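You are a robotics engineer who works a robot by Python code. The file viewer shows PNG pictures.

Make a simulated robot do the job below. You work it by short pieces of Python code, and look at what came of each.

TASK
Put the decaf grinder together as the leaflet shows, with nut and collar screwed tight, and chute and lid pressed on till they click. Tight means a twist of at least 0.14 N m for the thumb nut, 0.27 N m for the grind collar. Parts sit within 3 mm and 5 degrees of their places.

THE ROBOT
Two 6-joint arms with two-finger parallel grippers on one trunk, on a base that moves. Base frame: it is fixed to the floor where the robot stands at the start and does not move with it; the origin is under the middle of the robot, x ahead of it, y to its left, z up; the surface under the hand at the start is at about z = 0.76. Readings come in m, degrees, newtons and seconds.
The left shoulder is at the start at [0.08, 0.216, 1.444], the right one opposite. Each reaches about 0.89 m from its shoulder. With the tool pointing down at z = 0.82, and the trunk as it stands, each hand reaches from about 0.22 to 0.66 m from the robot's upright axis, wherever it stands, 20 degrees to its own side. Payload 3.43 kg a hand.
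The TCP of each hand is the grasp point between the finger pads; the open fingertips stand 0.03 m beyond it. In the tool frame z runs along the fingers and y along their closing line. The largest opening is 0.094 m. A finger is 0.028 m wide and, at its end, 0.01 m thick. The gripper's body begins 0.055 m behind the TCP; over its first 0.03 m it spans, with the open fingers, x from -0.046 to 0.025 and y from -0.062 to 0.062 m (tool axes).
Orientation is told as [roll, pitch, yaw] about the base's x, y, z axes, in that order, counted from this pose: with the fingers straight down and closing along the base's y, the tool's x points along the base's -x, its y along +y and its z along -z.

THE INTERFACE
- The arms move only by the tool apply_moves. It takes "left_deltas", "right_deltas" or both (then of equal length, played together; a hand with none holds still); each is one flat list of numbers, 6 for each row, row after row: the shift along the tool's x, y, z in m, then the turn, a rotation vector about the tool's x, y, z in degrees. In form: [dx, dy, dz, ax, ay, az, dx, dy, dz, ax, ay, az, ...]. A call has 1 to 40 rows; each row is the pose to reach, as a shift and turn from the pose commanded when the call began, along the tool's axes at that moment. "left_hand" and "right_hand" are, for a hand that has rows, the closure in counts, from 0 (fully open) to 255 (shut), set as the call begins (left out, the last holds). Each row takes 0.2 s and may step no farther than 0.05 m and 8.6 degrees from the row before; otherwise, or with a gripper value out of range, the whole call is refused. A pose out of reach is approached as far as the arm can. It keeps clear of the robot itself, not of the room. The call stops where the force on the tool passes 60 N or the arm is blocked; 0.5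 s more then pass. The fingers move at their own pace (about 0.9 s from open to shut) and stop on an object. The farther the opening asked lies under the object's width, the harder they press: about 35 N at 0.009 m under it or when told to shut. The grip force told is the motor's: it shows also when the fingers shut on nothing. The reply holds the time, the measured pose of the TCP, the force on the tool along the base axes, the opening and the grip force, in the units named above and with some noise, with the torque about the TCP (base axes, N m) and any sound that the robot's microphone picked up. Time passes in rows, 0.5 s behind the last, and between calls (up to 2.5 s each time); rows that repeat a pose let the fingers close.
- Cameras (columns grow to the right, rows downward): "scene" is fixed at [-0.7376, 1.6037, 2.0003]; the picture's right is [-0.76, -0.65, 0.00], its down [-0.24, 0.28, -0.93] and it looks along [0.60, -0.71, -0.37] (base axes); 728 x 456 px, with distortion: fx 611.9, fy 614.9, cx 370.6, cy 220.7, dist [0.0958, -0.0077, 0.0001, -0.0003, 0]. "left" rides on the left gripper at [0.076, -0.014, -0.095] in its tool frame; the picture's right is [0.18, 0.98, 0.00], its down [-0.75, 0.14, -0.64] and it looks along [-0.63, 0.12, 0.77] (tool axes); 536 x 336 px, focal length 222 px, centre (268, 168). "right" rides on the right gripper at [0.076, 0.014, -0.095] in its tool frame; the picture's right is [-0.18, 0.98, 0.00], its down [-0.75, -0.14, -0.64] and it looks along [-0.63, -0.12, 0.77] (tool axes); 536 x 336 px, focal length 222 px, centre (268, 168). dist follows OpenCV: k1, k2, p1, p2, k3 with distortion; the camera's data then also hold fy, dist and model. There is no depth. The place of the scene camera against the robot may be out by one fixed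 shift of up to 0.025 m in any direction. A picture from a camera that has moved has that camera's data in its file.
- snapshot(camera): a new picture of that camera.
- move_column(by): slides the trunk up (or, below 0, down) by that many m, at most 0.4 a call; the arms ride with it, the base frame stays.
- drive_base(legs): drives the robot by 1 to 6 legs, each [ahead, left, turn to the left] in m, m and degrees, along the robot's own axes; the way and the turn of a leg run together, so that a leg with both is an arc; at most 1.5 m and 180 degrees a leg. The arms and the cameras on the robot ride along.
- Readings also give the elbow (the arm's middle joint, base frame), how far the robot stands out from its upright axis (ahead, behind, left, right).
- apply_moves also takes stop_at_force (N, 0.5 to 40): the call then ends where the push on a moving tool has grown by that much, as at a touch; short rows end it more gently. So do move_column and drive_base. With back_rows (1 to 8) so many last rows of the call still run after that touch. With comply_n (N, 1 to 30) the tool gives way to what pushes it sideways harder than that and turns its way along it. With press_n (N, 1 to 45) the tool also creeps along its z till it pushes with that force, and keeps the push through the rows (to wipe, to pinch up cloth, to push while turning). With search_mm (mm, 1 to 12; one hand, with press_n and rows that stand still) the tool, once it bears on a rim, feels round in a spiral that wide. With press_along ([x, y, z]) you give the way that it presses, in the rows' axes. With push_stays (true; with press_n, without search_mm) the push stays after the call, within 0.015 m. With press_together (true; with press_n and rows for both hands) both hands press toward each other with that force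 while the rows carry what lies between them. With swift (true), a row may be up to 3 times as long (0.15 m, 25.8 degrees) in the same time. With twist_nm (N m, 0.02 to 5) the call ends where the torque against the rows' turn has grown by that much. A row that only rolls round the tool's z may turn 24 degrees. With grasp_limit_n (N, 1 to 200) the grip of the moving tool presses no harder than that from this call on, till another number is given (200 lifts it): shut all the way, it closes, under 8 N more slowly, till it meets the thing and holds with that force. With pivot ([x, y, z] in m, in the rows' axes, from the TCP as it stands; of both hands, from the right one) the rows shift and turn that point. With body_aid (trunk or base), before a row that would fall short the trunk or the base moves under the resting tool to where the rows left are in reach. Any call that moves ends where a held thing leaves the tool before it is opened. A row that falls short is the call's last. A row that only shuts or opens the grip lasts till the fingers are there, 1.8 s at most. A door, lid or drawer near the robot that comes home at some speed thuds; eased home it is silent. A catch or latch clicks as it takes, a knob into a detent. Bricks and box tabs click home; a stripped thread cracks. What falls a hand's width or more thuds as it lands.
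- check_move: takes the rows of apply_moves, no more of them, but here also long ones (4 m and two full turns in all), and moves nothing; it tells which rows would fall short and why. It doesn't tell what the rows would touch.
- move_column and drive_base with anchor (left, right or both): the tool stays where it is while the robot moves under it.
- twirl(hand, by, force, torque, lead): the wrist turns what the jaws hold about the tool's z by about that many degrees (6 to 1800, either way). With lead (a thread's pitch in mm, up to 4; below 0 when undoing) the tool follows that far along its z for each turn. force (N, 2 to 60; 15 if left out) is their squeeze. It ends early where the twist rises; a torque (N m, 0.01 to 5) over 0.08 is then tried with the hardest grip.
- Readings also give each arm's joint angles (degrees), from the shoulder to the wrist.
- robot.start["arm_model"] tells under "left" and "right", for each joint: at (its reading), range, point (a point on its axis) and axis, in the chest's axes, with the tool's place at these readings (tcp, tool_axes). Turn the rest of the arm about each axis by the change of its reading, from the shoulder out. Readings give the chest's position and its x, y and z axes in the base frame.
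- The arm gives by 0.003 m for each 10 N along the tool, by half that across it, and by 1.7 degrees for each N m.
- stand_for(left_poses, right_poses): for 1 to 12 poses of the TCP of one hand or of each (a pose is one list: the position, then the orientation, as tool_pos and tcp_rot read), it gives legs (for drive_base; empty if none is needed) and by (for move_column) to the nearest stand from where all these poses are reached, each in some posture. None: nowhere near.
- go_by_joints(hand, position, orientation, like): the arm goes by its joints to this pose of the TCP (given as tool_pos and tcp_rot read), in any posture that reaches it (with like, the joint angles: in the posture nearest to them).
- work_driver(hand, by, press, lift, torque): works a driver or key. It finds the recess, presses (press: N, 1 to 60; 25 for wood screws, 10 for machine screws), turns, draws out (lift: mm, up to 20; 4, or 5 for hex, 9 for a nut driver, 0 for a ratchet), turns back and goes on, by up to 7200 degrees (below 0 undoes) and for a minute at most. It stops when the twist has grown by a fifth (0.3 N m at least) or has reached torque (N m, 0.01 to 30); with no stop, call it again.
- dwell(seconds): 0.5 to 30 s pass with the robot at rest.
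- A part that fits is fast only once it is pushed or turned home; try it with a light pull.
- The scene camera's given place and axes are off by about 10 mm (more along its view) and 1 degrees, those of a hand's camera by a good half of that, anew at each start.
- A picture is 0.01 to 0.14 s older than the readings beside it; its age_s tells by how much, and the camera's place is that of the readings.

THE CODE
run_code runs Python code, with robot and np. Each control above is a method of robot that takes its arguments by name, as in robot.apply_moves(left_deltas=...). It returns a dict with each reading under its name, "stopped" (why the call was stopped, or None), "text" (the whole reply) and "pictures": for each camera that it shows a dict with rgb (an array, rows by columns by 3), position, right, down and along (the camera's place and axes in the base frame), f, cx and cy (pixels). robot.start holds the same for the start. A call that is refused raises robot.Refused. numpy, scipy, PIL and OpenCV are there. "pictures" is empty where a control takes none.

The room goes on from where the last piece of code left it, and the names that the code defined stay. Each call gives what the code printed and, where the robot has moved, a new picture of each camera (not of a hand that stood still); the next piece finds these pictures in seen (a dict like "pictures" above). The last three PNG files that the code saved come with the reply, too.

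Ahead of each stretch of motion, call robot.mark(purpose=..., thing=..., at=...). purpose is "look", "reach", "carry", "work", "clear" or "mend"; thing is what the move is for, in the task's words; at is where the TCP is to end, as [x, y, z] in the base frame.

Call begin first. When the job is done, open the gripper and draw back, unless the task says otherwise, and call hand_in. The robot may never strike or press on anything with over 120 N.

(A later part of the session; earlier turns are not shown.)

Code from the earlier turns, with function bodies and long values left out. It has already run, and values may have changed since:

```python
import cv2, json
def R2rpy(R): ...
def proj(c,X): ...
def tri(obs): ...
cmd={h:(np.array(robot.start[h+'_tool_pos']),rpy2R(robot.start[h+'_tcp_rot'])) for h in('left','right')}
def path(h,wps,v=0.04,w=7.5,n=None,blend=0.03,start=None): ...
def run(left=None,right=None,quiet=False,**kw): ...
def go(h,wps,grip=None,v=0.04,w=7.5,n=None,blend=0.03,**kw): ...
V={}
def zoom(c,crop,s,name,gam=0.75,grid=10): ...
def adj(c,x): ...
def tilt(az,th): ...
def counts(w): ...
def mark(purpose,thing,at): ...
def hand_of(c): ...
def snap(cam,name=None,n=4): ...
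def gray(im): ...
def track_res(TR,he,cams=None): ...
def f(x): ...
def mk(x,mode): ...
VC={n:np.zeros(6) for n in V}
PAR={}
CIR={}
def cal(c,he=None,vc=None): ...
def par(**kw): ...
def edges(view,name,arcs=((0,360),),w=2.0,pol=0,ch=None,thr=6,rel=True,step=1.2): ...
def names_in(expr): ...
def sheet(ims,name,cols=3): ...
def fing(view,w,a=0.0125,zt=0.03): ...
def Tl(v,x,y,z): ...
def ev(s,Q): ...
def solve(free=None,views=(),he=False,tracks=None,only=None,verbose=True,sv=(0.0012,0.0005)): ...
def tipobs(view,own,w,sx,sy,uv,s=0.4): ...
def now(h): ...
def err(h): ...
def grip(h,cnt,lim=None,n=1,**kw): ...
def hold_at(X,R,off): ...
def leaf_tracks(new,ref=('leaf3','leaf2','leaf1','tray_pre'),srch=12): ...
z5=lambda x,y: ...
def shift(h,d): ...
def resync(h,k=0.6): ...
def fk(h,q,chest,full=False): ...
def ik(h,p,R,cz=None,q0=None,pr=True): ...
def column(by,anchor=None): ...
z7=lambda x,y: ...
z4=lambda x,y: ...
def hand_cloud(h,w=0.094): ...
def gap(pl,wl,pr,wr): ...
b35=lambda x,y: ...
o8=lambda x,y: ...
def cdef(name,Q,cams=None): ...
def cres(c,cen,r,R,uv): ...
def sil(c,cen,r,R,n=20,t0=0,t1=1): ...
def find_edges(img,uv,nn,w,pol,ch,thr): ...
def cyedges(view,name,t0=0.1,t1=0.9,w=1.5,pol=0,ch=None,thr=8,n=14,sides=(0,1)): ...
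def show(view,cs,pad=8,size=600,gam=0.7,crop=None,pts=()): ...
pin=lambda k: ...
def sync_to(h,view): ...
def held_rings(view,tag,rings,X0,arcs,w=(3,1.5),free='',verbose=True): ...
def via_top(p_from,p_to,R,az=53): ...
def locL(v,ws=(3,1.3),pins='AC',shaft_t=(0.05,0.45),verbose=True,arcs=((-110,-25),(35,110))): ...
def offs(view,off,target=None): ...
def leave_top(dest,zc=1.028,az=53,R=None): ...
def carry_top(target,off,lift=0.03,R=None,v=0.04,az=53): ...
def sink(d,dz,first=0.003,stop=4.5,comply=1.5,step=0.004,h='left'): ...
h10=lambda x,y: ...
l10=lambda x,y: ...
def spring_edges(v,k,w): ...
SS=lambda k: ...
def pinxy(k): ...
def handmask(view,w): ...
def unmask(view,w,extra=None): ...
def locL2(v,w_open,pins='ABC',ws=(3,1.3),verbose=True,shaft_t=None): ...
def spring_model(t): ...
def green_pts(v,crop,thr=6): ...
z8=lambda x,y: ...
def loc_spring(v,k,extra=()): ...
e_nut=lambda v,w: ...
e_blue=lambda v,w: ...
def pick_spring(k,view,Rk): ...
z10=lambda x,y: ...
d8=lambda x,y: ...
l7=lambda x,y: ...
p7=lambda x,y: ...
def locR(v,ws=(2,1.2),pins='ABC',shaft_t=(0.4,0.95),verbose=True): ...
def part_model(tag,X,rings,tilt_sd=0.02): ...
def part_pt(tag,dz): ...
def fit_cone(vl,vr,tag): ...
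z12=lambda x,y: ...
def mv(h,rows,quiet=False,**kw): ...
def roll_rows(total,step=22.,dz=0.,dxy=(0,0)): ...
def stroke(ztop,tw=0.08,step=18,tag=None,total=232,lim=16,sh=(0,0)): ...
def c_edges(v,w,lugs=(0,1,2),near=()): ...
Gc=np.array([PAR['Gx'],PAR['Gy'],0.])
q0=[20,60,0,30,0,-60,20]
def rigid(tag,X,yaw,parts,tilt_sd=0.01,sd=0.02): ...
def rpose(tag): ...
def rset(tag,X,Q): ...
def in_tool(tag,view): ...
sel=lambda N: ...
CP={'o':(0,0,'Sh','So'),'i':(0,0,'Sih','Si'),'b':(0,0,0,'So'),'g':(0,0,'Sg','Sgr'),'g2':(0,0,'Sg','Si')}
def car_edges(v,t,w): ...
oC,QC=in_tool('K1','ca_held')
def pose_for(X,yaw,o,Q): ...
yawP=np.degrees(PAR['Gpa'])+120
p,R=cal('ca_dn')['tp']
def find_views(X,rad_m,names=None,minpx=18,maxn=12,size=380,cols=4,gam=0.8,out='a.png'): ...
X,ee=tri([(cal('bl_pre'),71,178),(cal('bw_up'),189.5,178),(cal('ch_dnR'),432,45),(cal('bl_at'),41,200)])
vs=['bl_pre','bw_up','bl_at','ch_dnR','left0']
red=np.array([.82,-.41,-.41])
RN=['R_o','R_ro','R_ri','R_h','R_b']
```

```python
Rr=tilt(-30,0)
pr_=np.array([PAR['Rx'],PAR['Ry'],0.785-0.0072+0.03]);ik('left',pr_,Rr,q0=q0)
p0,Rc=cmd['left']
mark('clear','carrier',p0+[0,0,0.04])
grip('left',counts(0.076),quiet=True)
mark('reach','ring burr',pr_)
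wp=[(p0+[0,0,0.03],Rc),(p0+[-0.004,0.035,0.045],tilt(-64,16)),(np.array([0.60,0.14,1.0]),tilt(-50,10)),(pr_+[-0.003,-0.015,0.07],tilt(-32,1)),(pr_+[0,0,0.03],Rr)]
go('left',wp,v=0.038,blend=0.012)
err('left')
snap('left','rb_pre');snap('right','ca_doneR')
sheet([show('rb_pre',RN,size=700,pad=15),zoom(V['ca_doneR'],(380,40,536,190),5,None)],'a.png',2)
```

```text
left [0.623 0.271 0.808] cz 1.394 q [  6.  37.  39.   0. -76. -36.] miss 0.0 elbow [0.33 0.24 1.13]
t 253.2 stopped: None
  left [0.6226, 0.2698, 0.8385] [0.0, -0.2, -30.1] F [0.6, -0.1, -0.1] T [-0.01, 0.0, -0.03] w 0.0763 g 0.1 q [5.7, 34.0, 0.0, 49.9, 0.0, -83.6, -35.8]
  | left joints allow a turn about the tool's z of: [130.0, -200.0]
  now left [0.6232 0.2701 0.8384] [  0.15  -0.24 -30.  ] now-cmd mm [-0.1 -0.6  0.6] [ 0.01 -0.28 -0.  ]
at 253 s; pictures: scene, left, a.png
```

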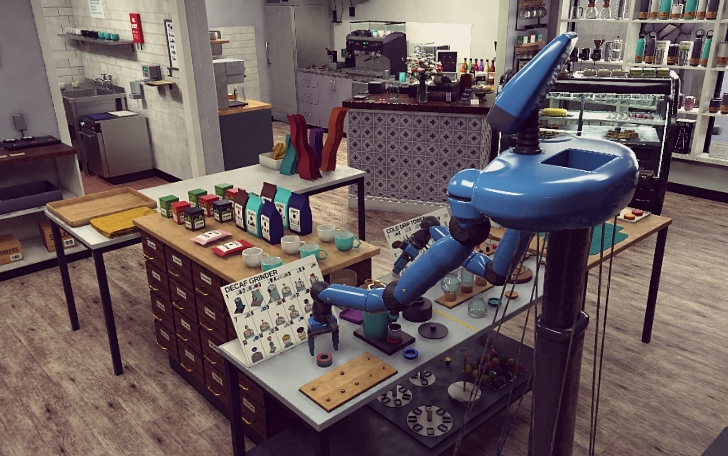

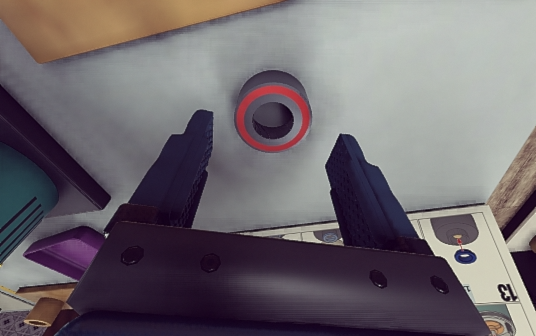

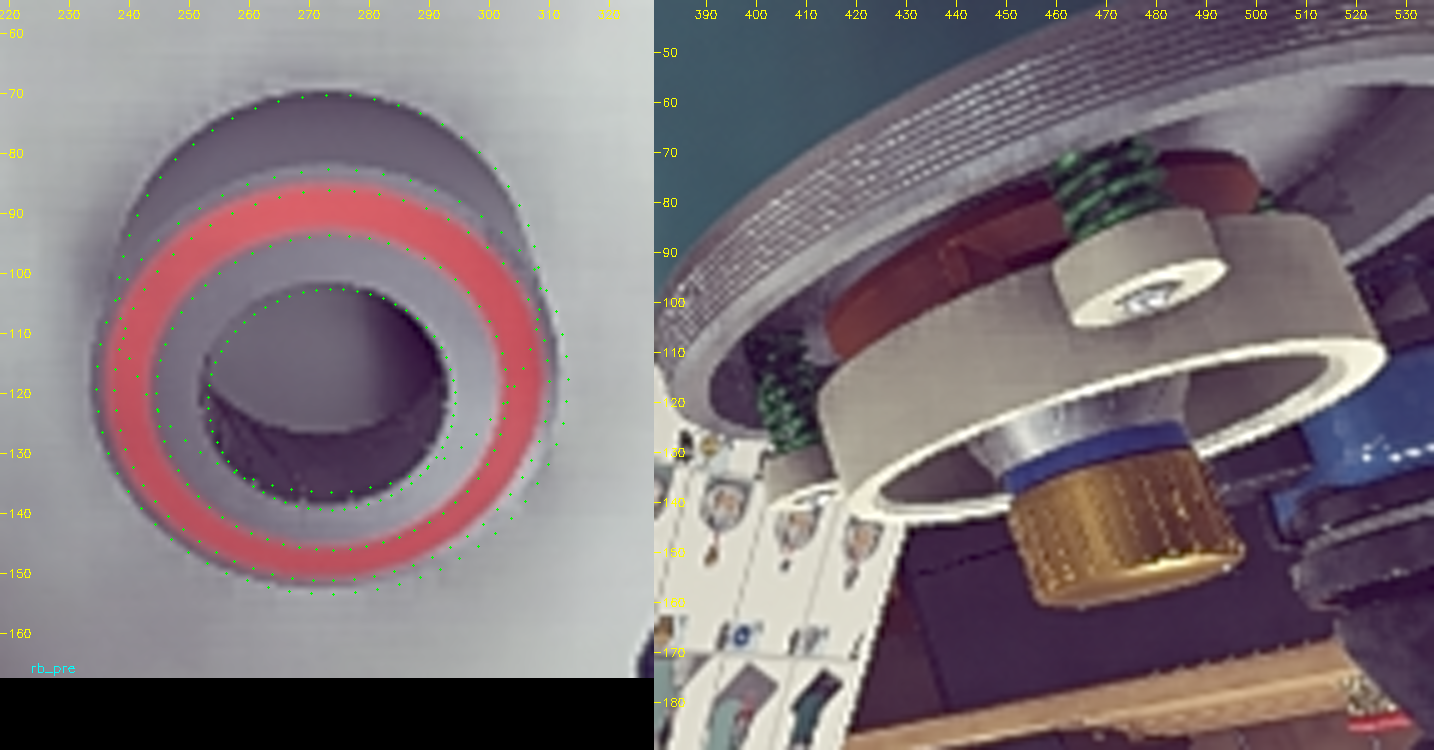

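```python
v='rb_pre'
for w in(2.5,1.3):
    edges(v,'R_h',[(0,360)],w,1,thr=15);edges(v,'R_ri',[(0,360)],w,1,ch=red,thr=10);edges(v,'R_ro',[(0,360)],w,-1,ch=red,thr=10);edges(v,'R_b',[(-70,70)],w,1,thr=10);edges(v,'R_o',[(110,260)],w,1,thr=10)
    solve(['Rx','Ry','Rz','Ro','Rro','Rri','Rh'],views=vs+[v],verbose=w<2,sv=(0.0012,0.0008))
print(VC[v])
vR='ca_doneR'
for w in(2,1.2):
    edges(vR,'rim_i',[(40,100),(-130,-75)],w,1,thr=4);edges(vR,'rim_o',[(-40,-5),(20,40),(-130,-100)],w,-1,thr=4);cyedges(vR,'cy_nut',0.2,0.8,w,0,thr=6,n=10)
    solve('zzz',views=[vR],verbose=w<2,sv=(0.0006,0.0005))
N3=rigid('K3',Gc+[0,0,0.948],yawP,CP,0.005,sd=0.001)
for w in(2,1.2):
    edges(vR,'K3_o',[(-80,110),(-130,-90)],w,0,thr=12);edges(vR,'K3_b',[(-75,-30),(20,70)],w,0,thr=12);edges(vR,'K3_l1',[(0,360)],w,0,thr=12);edges(vR,'K3_lb1',[(-80,80)],w,0,thr=12)
    solve('K3',verbose=w<2)
print((rpose('K3')[0]-Gc)*1e3)
sheet([show('rb_pre',RN,size=700,pad=15),show(vR,['K3_o','K3_b','K3_l1','K3_lb1','K3_l2','cy_nut','rim_i','rim_o'],size=950,crop=(380,40,536,190))],'a.png',2)
```

```text
Rx=623.2(0.1)  Ry=270.7(0.1)  Rz=785.1(0.1)  Ro=28.1(0.0)  Rro=26.0(0.0)  Rri=21.0(0.0)  Rh=14.9(0.0)
rms px: left0/nt_t:0.74 bl_at/x1_i:0.64 ch_dnR/R_ri:0.61
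[ 0.0003 -0.0001  0.      0.0008  0.0005  0.0002]

rms px: ca_doneR/rim_o:0.62 ca_doneR/cy_nut:0.54
 vc ca_doneR [-0.13 -0.21 -0.08  0.46  0.57 -0.08]
K3x=590.7(0.1)  K3y=5.7(0.4)  K3z=949.1(0.1)  K3a=1.6(2.0)  K3b=3.5(2.1)  K3w=1963.1(2.5)
rms px: 
[ -0.3452  -0.2818 949.1296]
at 253 s; pictures: a.png
```

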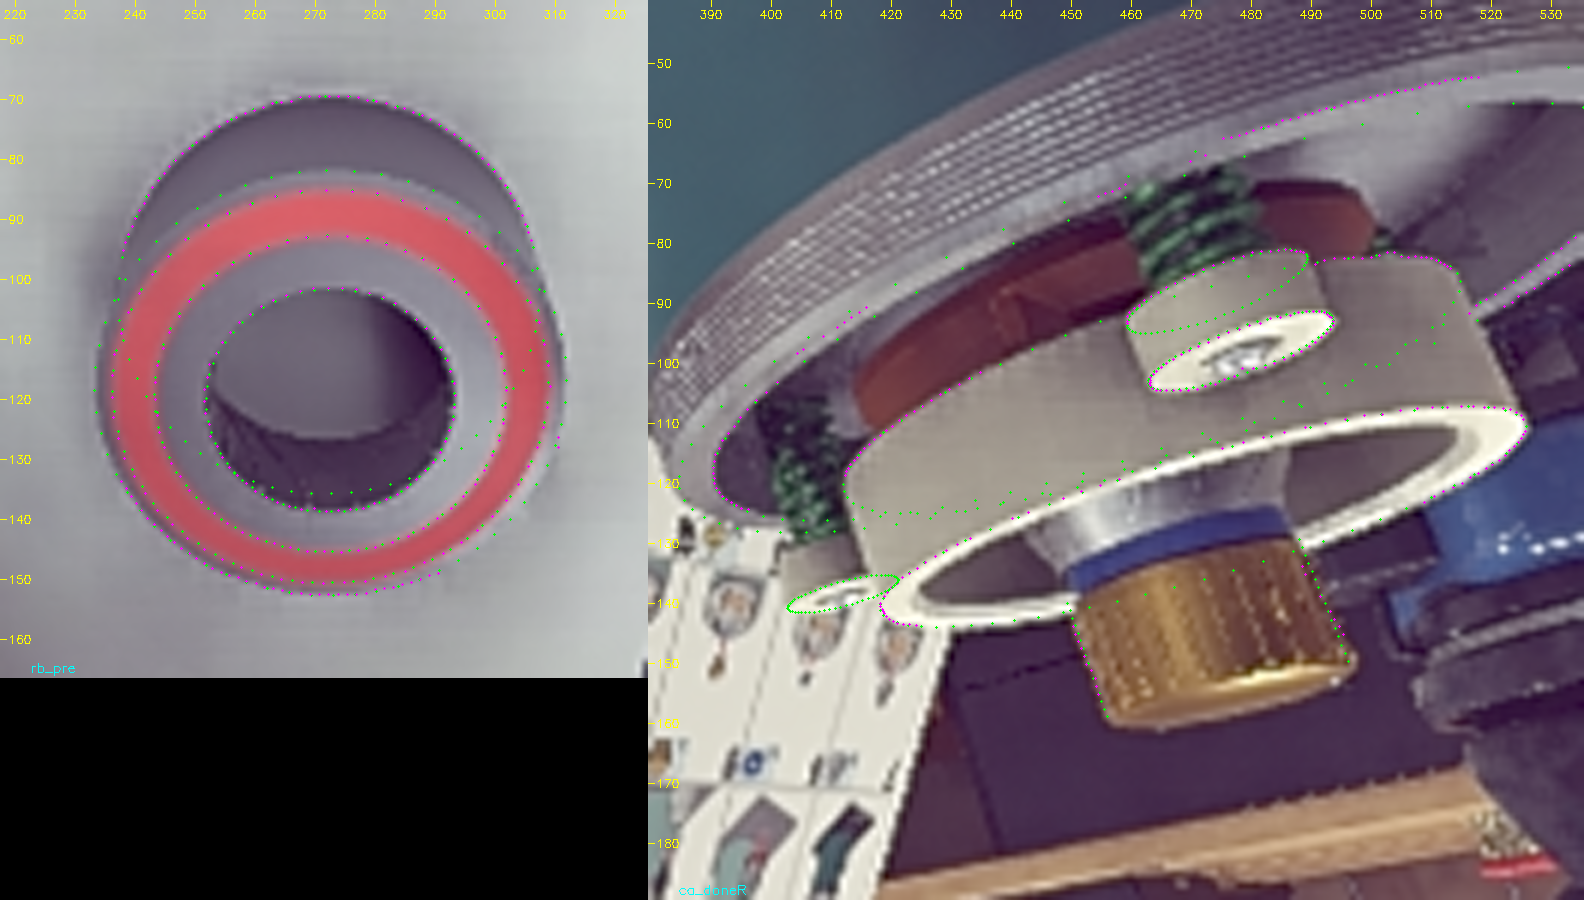

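```python
pr_=np.array([PAR['Rx'],PAR['Ry'],0.7850-0.0074+0.03])
sync_to('left','rb_pre')
go('left',[(pr_,Rr)],v=0.015,stop_at_force=6)
r=grip('left',255,30)
snap('left','rb_held')
RP={'o':(0,0,0,0.028),'ro':(0,0,0,0.026),'ri':(0,0,0,0.021),'h':(0,0,0,0.0149),'b':(0,0,-0.025,0.028)}
def ring_edges(v,t,w):
    edges(v,t+'_h',[(0,360)],w,1,thr=12);edges(v,t+'_ri',[(0,360)],w,1,ch=red,thr=10);edges(v,t+'_ro',[(0,360)],w,-1,ch=red,thr=10);edges(v,t+'_b',[(-65,65)],w,0,thr=8)
NR=rigid('Q1',[PAR['Rx'],PAR['Ry'],0.785],0,RP,0.004)
for w in(2.5,1.3):
    ring_edges('rb_held','Q1',w);solve(['Q1'+k for k in'xyzab'],verbose=w<2)
oR,QR=in_tool('Q1','rb_held');print(oR)
sheet([show('rb_held',NR,size=800,pad=25)],'a.png',2)
```

```text
t 254.9 stopped: None
  left [0.6237, 0.2719, 0.8061] [0.0, -0.2, -30.1] F [0.4, -0.4, 0.4] T [-0.02, -0.01, 0.03] w 0.0763 g 0.2 q [5.9, 36.6, 0.0, 39.2, 0.0, -75.6, -35.9]
  | left joints allow a turn about the tool's z of: [130.0, -200.0]
t 257.0 stopped: None
  left [0.6239, 0.2717, 0.8063] [0.0, -0.1, -30.1] F [0.2, -0.3, 0.3] T [0.0, 0.01, 0.0] w 0.0548 g 26.9 q [5.8, 36.6, 0.0, 39.3, 0.0, -75.7, -35.9]
  | left joints allow a turn about the tool's z of: [130.0, -200.0]
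Q1x=622.9(0.1)  Q1y=271.0(0.0)  Q1z=785.9(0.1)  Q1a=-0.1(2.6)  Q1b=2.2(2.2)
rms px: 
[0.0001 0.0003 0.0211]
at 257 s; pictures: scene, left, a.png
```

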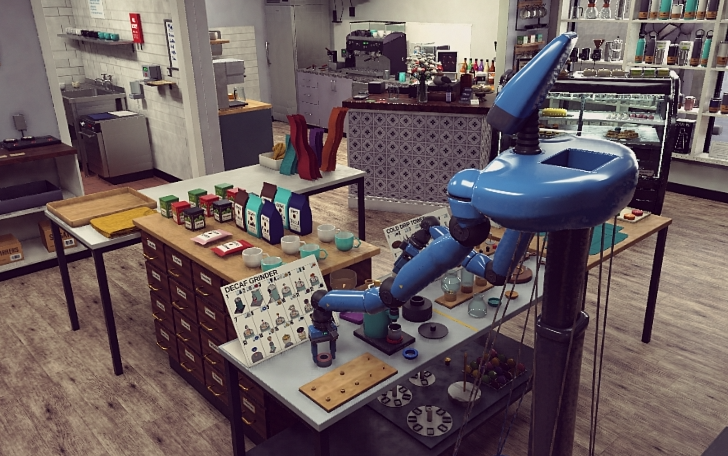

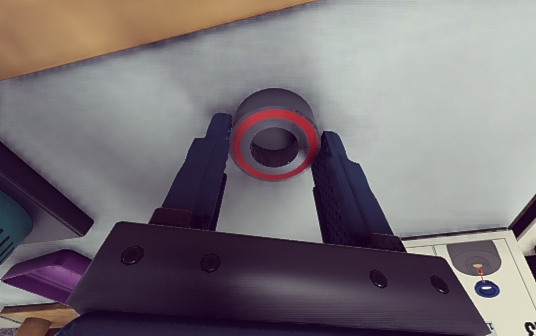

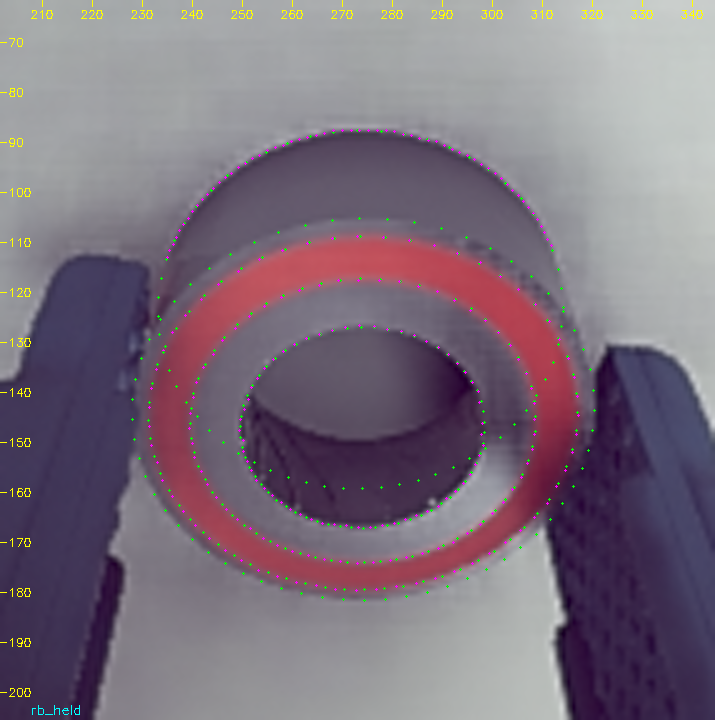

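```python
qr=[0,20,0,60,0,-90,0]
ik('right',np.array([0.561,-0.199,0.85]),tilt(0,0),1.49,q0=qr);ik('right',Gc+[0,0,1.10],tilt(0,0),1.49,q0=qr);ik('right',now('right')[0],now('right')[1],1.49)
Kc=Gc+[-0.0003,-0.0002,0]
hov=pose_for(Kc+[0,0,1.0],0,oR,QR);print(hov[0],R2rpy(hov[1]));ik('left',hov[0],hov[1],1.49,q0=[-22,30,0,70,0,-100,0])
mark('carry','ring burr',pose_for(Kc+[0,0,0.978],0,oR,QR)[0])
column(0.096,'right')
p0,Rc=cmd['left']
wp=[(np.array([0.607,0.16,1.0]),Rr),(hov[0]+[0.003,0.075,0.026],hov[1]),(hov[0]+[0,0.001,0.025],hov[1])]
rows=path('left',wp,v=0.036,blend=0.02)
rows+=[(hov[0]+[0,0,dz],hov[1]) for dz in(0.020,0.011,0.004,0.0)]
for p,R in rows: X=p+R@oR;print(np.round(X-Gc-[0,0,0.025],3),end='; ')
```

```text
right [ 0.561 -0.199  0.85 ] cz 1.49 q [ -2.  25.  49.  -0. -74.   2.] miss 0.0 elbow [ 0.27 -0.21  1.18]
right [0.591 0.006 1.1  ] cz 1.49 q [ -23.   37.   74.    0. -111.   23.] miss 0.0 elbow [ 0.31 -0.12  1.22]
right [ 0.612 -0.164  0.996] cz 1.49 q [  2.  12.  88.  20. -71. -35.] miss 0.0 elbow [ 0.19 -0.22  1.14]
[0.5907 0.0055 1.0211] [  0.1153  -0.1221 -30.0551]
left [0.591 0.005 1.021] cz 1.49 q [-22.  34.  66.  -0. -99.  -8.] miss 0.0 elbow [0.3  0.13 1.21]
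t 259.1 stopped: None
  left [0.6226, 0.2705, 0.9038] [0.0, -0.1, -30.1] F [0.3, -0.5, -3.0] T [0.0, -0.04, 0.02] w 0.0548 g 28.0 q [5.8, 36.4, 0.0, 39.8, 0.0, -76.1, -35.9]
  right [0.6111, -0.1646, 0.9936] [0.2, -35.0, 31.5] F [0.7, -0.1, 0.3] T [0.01, -0.03, 0.01] w 0.0478 g 0.1 q [1.5, 12.1, 0.0, 87.8, 19.7, -70.7, -34.9]
  chest [0.0016, -0.0003, 1.4898]
  moved left [ 0.9 -0.8 97.1]
  moved right [-0.7  0.9 -1.7]
[0.031 0.256 0.865]; [0.028 0.233 0.885]; [0.024 0.208 0.907]; [0.02  0.184 0.928]; [0.017 0.159 0.95 ]; [0.012 0.131 0.968]; [0.007 0.103 0.984]; [0.003 0.074 0.998]; [0.001 0.042 1.001]; [0.    0.012 1.   ]; [-0.     0.001  1.   ]; [-0.    -0.     0.995]; [-0.    -0.     0.986]; [-0.    -0.     0.979]; [-0.    -0.     0.975];
at 259 s; pictures: scene, left
```

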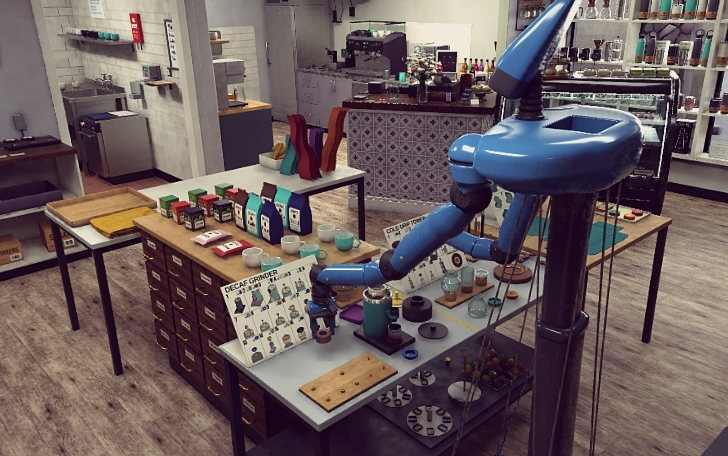

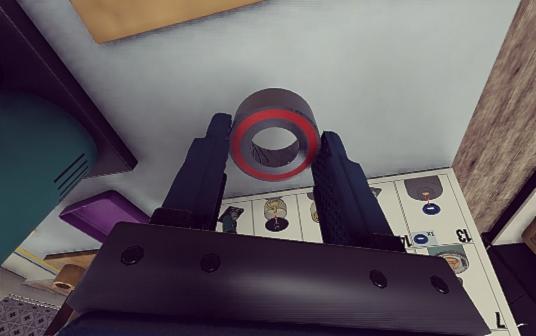

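```python
r=run(left=rows)
err('left')
snap('left','rb_hov');snap('right','rb_hovR')
p,R=cal('rb_hov')['tp'];NR2=rigid('Q2',p+R@oR,0,RP,0.01);rset('Q2',p+R@oR,R@QR)
sheet([show('rb_hov',NR2+['rim_o','rim_i','K3_o','K3_l0','K3_l1','N_t'],size=800,gam=0.8,pad=10),show('rb_hovR',['Q2_o','Q2_b','K3_o','K3_l1'],size=800,crop=(385,60,536,190))],'a.png',2)
```

```text
t 262.4 stopped: None
  left [0.5913, 0.0073, 1.0211] [0.0, -0.1, -30.1] F [0.5, -0.4, -4.3] T [0.0, 0.0, -0.02] w 0.0548 g 27.9 q [-22.3, 33.5, 0.0, 66.2, -0.1, -99.6, -7.8]
  | left joints allow a turn about the tool's z of: [160.0, -180.0]
  now left [0.591  0.0082 1.0215] [  0.08  -0.06 -30.12] now-cmd mm [0.3 2.8 0.4] [-0.    0.07 -0.06]
at 262 s; pictures: scene, left, a.png
```

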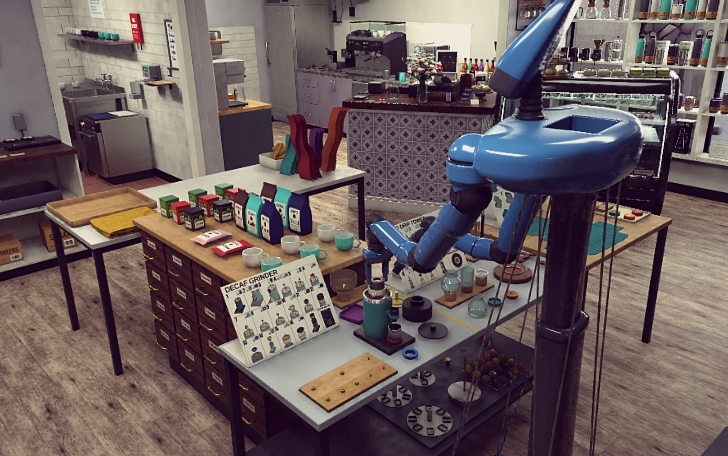

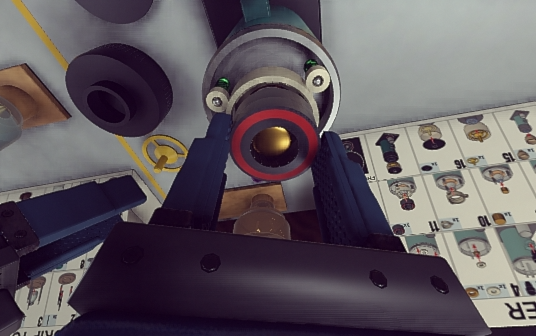

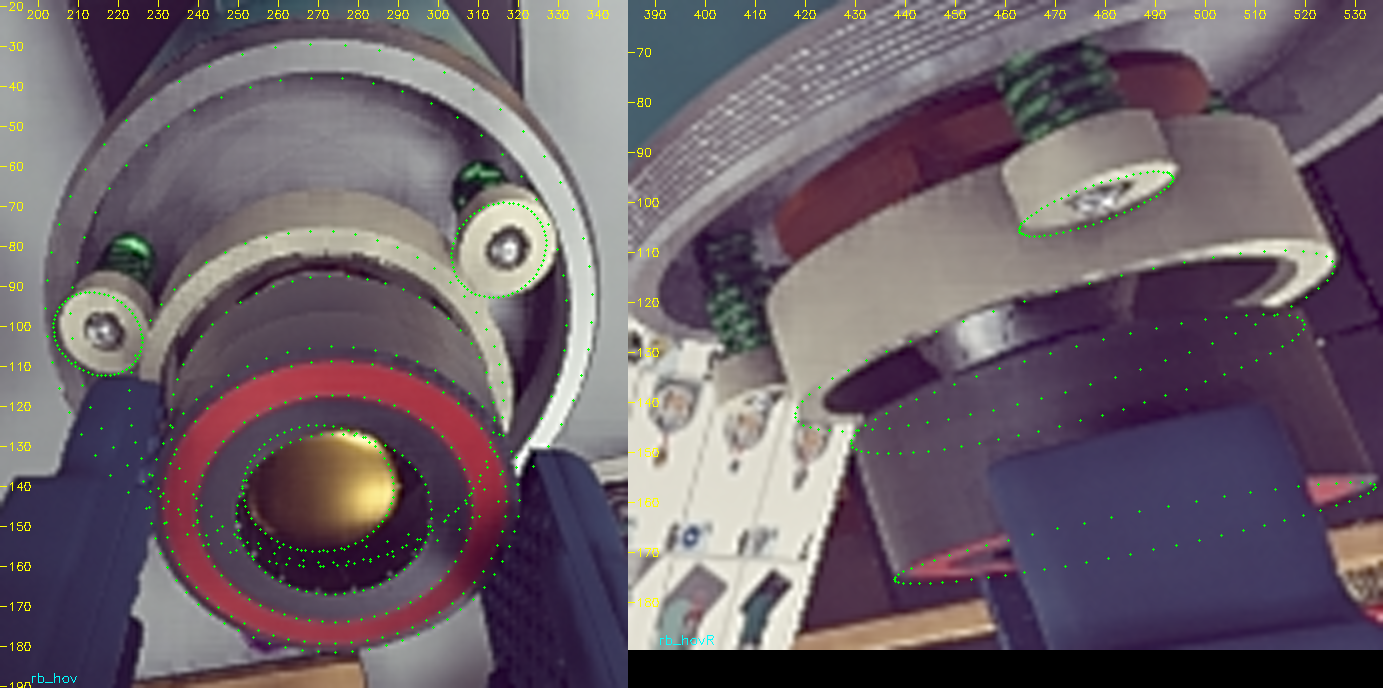

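```python
vL,vR='rb_hov','rb_hovR'
CIR['cy_Q2']=('Q2x,Q2y,Q2z-0.025,0.028,Q2z',)
for w in(3,1.3):
    edges(vL,'rim_o',[(-85,-25),(25,100)],w,0,thr=10);edges(vL,'rim_i',[(-55,20),(50,95)],w,0,thr=10)
    edges(vL,'K3_o',[(-55,20),(55,80)],w,0,thr=10);edges(vL,'K3_b',[(-40,20)],w,0,thr=8)
    for k in(0,1): edges(vL,'K3_l%d'%k,[(0,360)],w,-1,thr=15);edges(vL,'K3_h%d'%k,[(0,360)],min(w,1.5),1,thr=15)
    solve('K3',views=[vL],verbose=w<2,sv=(0.0015,0.001))
for w in(2,1.2):
    edges(vR,'K3_o',[(-80,110),(-120,-90)],w,0,thr=12);edges(vR,'K3_b',[(-75,-30),(20,70)],w,0,thr=12);edges(vR,'K3_l1',[(0,360)],w,0,thr=12);edges(vR,'K3_lb1',[(-80,80)],w,0,thr=12)
    edges(vR,'rim_i',[(40,100),(-130,-75)],w,1,thr=4)
    solve('zzz',views=[vR],verbose=w<2,sv=(0.0006,0.0008))
p,R=cal(vL)['tp'];rset('Q2',p+R@oR,R@QR);K=rpose('K3')[0];print('from left',(p+R@oR-K)*1e3)
for w in(2,1.2):
    ring_edges(vL,'Q2',w);cyedges(vR,'cy_Q2',0.15,0.85,w,0,thr=5)
    solve(['Q2'+k for k in'xyzab'],verbose=w<2)
print('joint',(rpose('Q2')[0]-K)*1e3,(K-Gc)*1e3)
sheet([show(vL,['Q2_ro','Q2_b','rim_o','rim_i','K3_o','K3_l0','K3_l1'],size=800,gam=0.8,pad=10),show(vR,['cy_Q2','Q2_o','K3_o','K3_l1','K3_b'],size=800,crop=(385,60,536,190))],'a.png',2)
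```

```text
K3x=591.2(0.1)  K3y=6.5(0.1)  K3z=948.9(0.1)  K3a=2.5(1.8)  K3b=0.5(1.8)  K3w=1959.2(1.5)
rms px: 
 vc rb_hov [ 0.55 -0.75 -0.28  0.49 -0.89 -0.79]

rms px: rb_hovR/K3_o:0.58
 vc rb_hovR [ 0.58 -0.19 -0.28  0.71  0.34  0.84]
from left [ 0.5197  1.329  50.756 ]
Q2x=591.3(0.0)  Q2y=7.9(0.0)  Q2z=1000.5(0.1)  Q2a=6.1(3.7)  Q2b=10.4(2.8)
rms px: rb_hov/Q2_b:0.56
joint [ 0.0669  1.4875 51.5881] [  0.1178   0.4653 948.8997]
at 262 s; pictures: a.png
```

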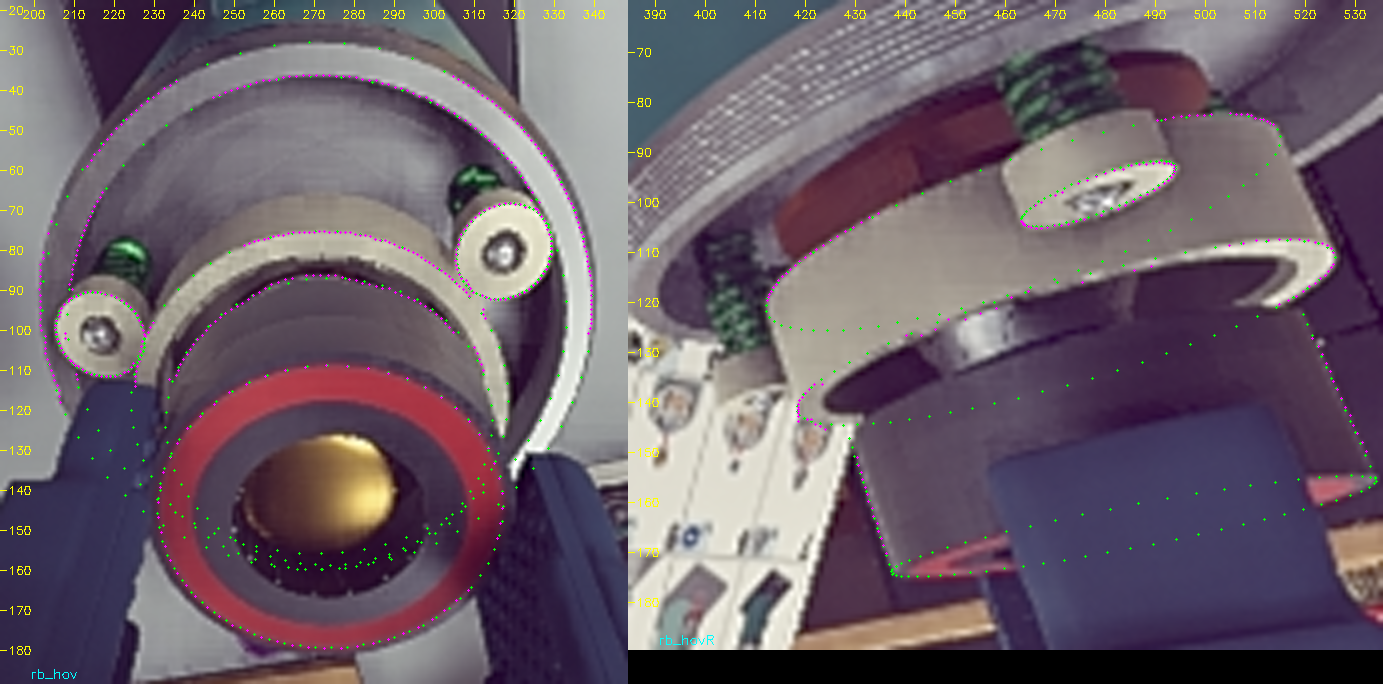

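```python
r=sink(np.array([-0.0001,-0.0015]),-0.0245,first=0.003,stop=5.5,comply=1.5)
snap('left','rb_dn');snap('right','rb_dnR')
p,R=cal('rb_dn')['tp'];print((p+R@oR-K)*1e3,p+R@oR)
sheet([zoom(V['rb_dn'],(185,30,375,200),4,None),zoom(V['rb_dnR'],(380,40,536,190),5,None)],'a.png',2)
```

```text
t 264.4 stopped: None
  left [0.5909, 0.0045, 0.9986] [0.0, -0.1, -30.1] F [0.5, 0.8, 2.2] T [0.05, 0.11, 0.01] w 0.0548 g 27.2 q [-22.4, 33.7, 0.0, 61.8, -0.1, -95.4, -7.7]
  | left joints allow a turn about the tool's z of: [160.0, -180.0]
[-1.806  -0.6548 28.8558] [0.5894 0.0058 0.9778]
at 264 s; pictures: scene, left, a.png
```

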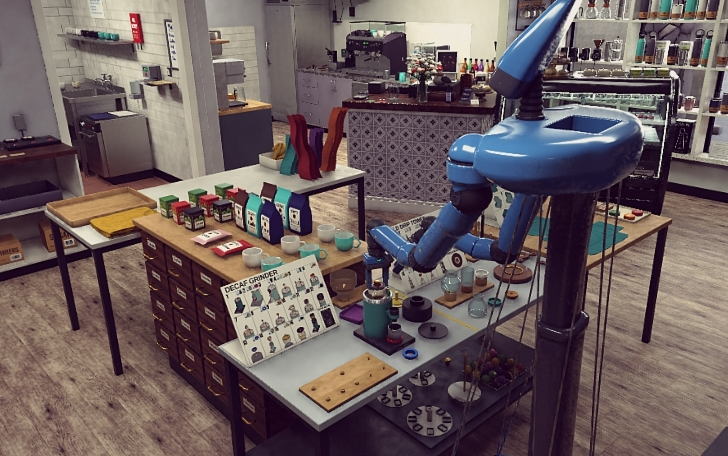

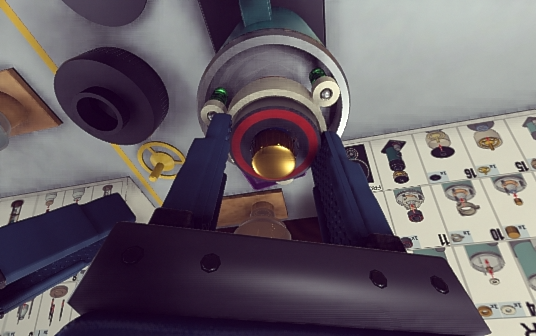

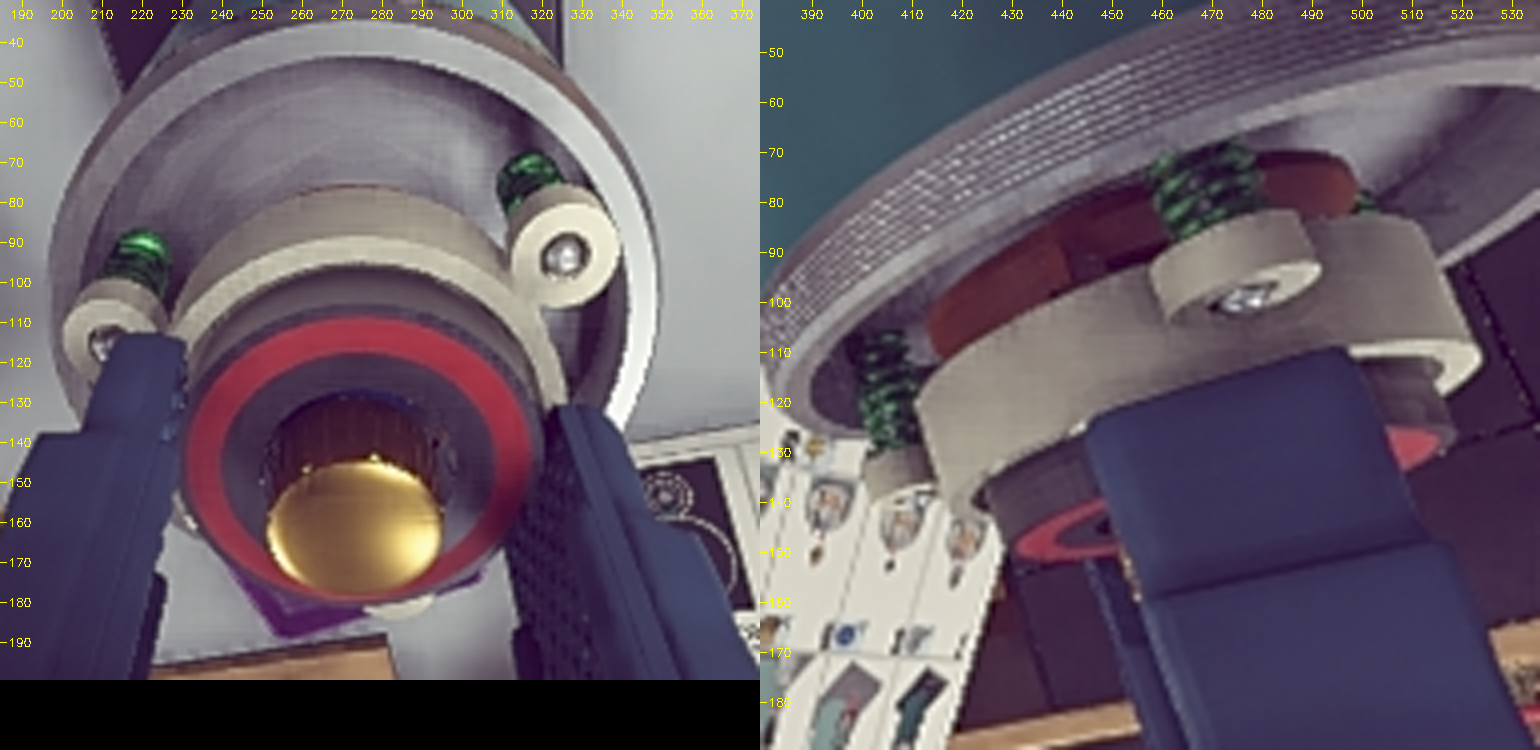

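```python
find_views(np.array([0.561,-0.199,0.80]),0.085,size=480,maxn=12,gam=0.6)
```

```text
['cn_h3', 's1_dn', 'cup_hov', 'cn_h2', 'tray_hov', 'cn_hov', 's1_hov', 'sw_h2', 'rb_dn', 'right0', 'nt_t1', 'sw_hov', 'nt_t8', 'ca_hov', 'wait1', 'scene0']
at 264 s; pictures: a.png
```

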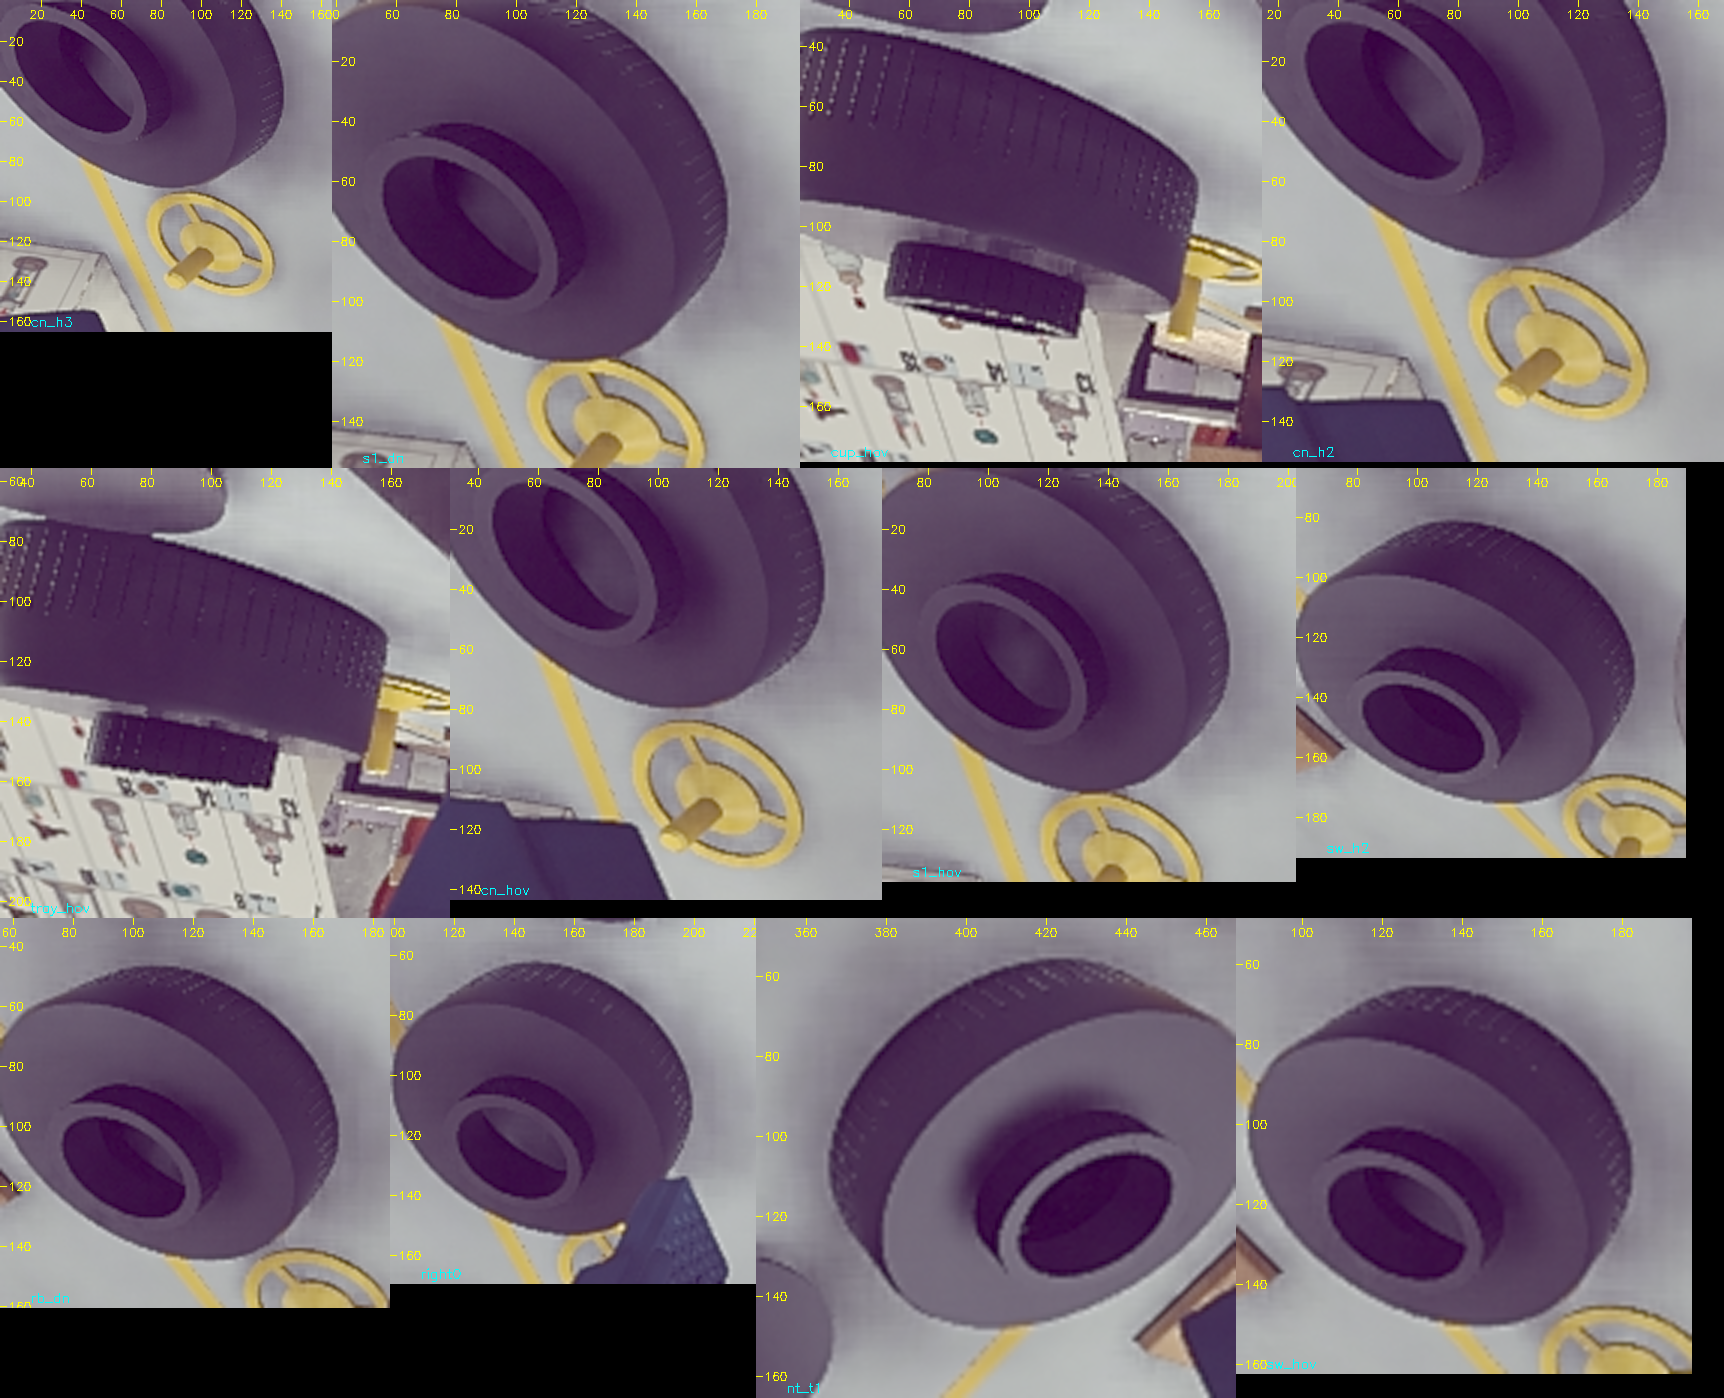

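```python
X,ee=tri([(cal('rb_dn'),97,113.5),(cal('nt_t1'),432,119),(cal('right0'),137.5,125),(cal('cup_hov'),85,131)]);print(X,ee)
par(Lx=X[0],Ly=X[1],Lz=X[2],Lno=0.029,Lni=0.024,Ls=0.812,Lr=0.062)
CIR['L_no']=('Lx,Ly,Lz,Lno',);CIR['L_ni']=('Lx,Ly,Lz,Lni',);CIR['L_nb']=('Lx,Ly,Ls,Lno',);CIR['L_s']=('Lx,Ly,Ls,Lr',);CIR['L_b']=('Lx,Ly,zT,Lr',)
CIR['cy_Ln']=('Lx,Ly,Ls,Lno,Lz',);CIR['cy_Lb']=('Lx,Ly,zT,Lr,Ls',)
LN=['L_no','L_ni','L_nb','L_s','L_b']
vsL=['rb_dn','nt_t1','right0','tray_hov','nt_t7']
sheet([show(v,LN,size=520,gam=0.6) for v in vsL],'a.png',3)
```

```text
[ 0.5625 -0.217   0.8342] [0.0004, 0.0015, 0.0018, 0.0004]
at 264 s; pictures: a.png
```

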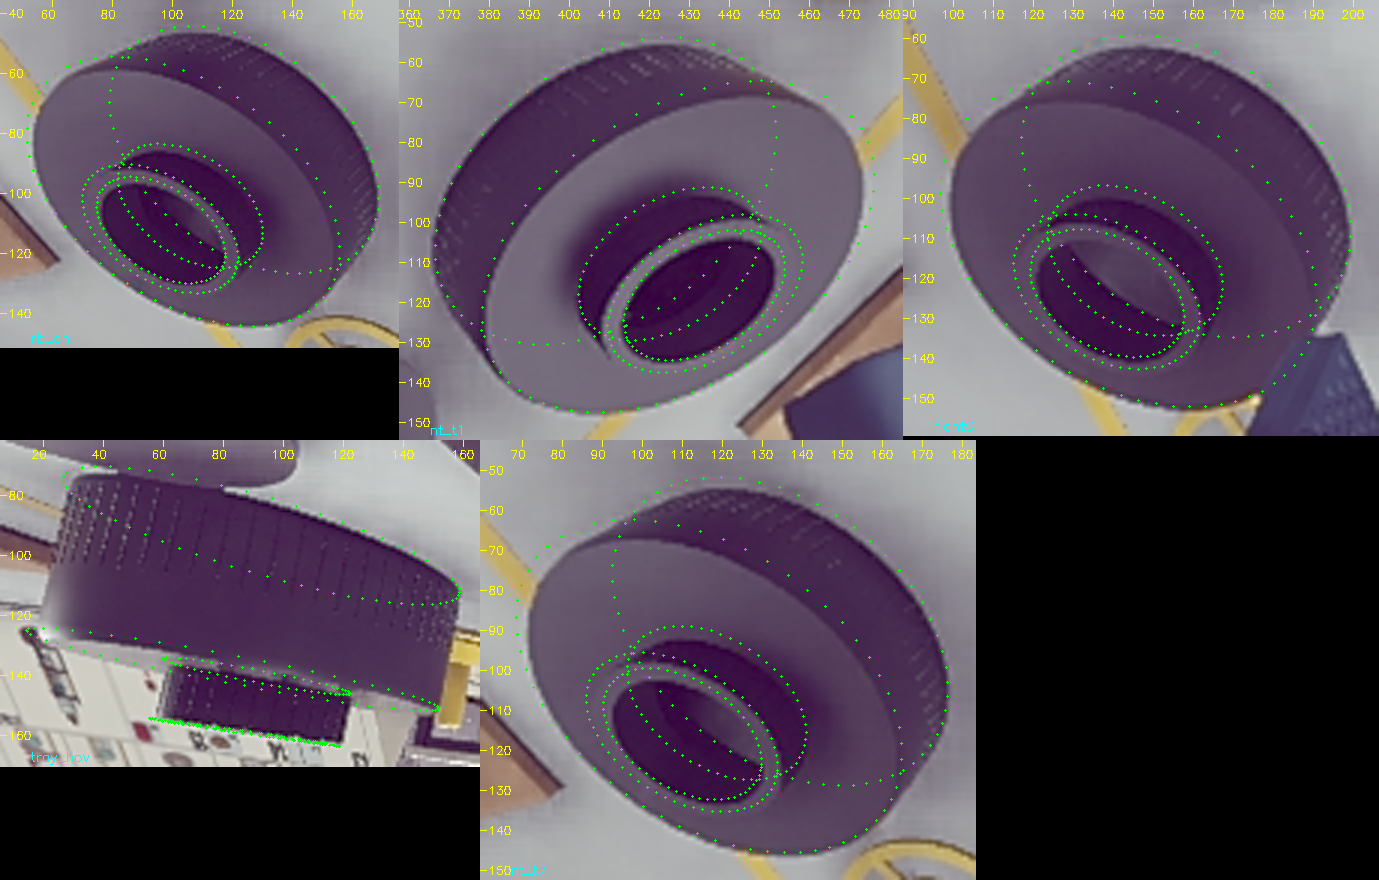

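```python
PAR.update(Lx=0.5640,Ly=-0.2185,Lno=0.0275,Lni=0.0228,Lr=0.0607,Ls=0.813)
def col_edges(v,w,t='L'):
    edges(v,t+'_ni',[(0,360)],w,1,thr=4);edges(v,t+'_no',[(-70,70)],w,-1,thr=4);edges(v,t+'_s',[(-70,70)],w,-1,thr=3);edges(v,t+'_b',[(-70,70)],w,1,thr=10)
for w in(2.5,1.3):
    for v in vsL:
        if v!='tray_hov':
            col_edges(v,w)
        cyedges(v,'cy_Lb',0.15,0.85,w,1,thr=10)
    cyedges('tray_hov','cy_Ln',0.2,0.8,w,1,thr=10);edges('tray_hov','L_b',[(-20,70)],w,1,thr=10)
    solve(['Lx','Ly','Lz','Lno','Lni','Ls','Lr'],views=vsL,verbose=w<2)
sheet([show(v,LN,size=520,gam=0.6) for v in vsL],'a.png',3)
snap('right','rb_dnR');ik('right',np.array([PAR['Lx'],PAR['Ly'],PAR['Ls']+0.033]),tilt(0,0),1.49,q0=qr)
```

```text
Lx=565.8(0.1)  Ly=-219.4(0.2)  Lz=834.0(0.2)  Lno=29.1(0.1)  Lni=23.4(0.1)  Ls=817.3(0.2)  Lr=62.0(0.1)
rms px: right0/rim_i:0.57 right0/tipright0-11:0.78 right0/ptC:0.54
right [ 0.566 -0.219  0.85 ] cz 1.49 q [  0.  26.  48.  -0. -74.  -0.] miss 0.0 elbow [ 0.27 -0.22  1.18]
at 264 s; pictures: a.png
```

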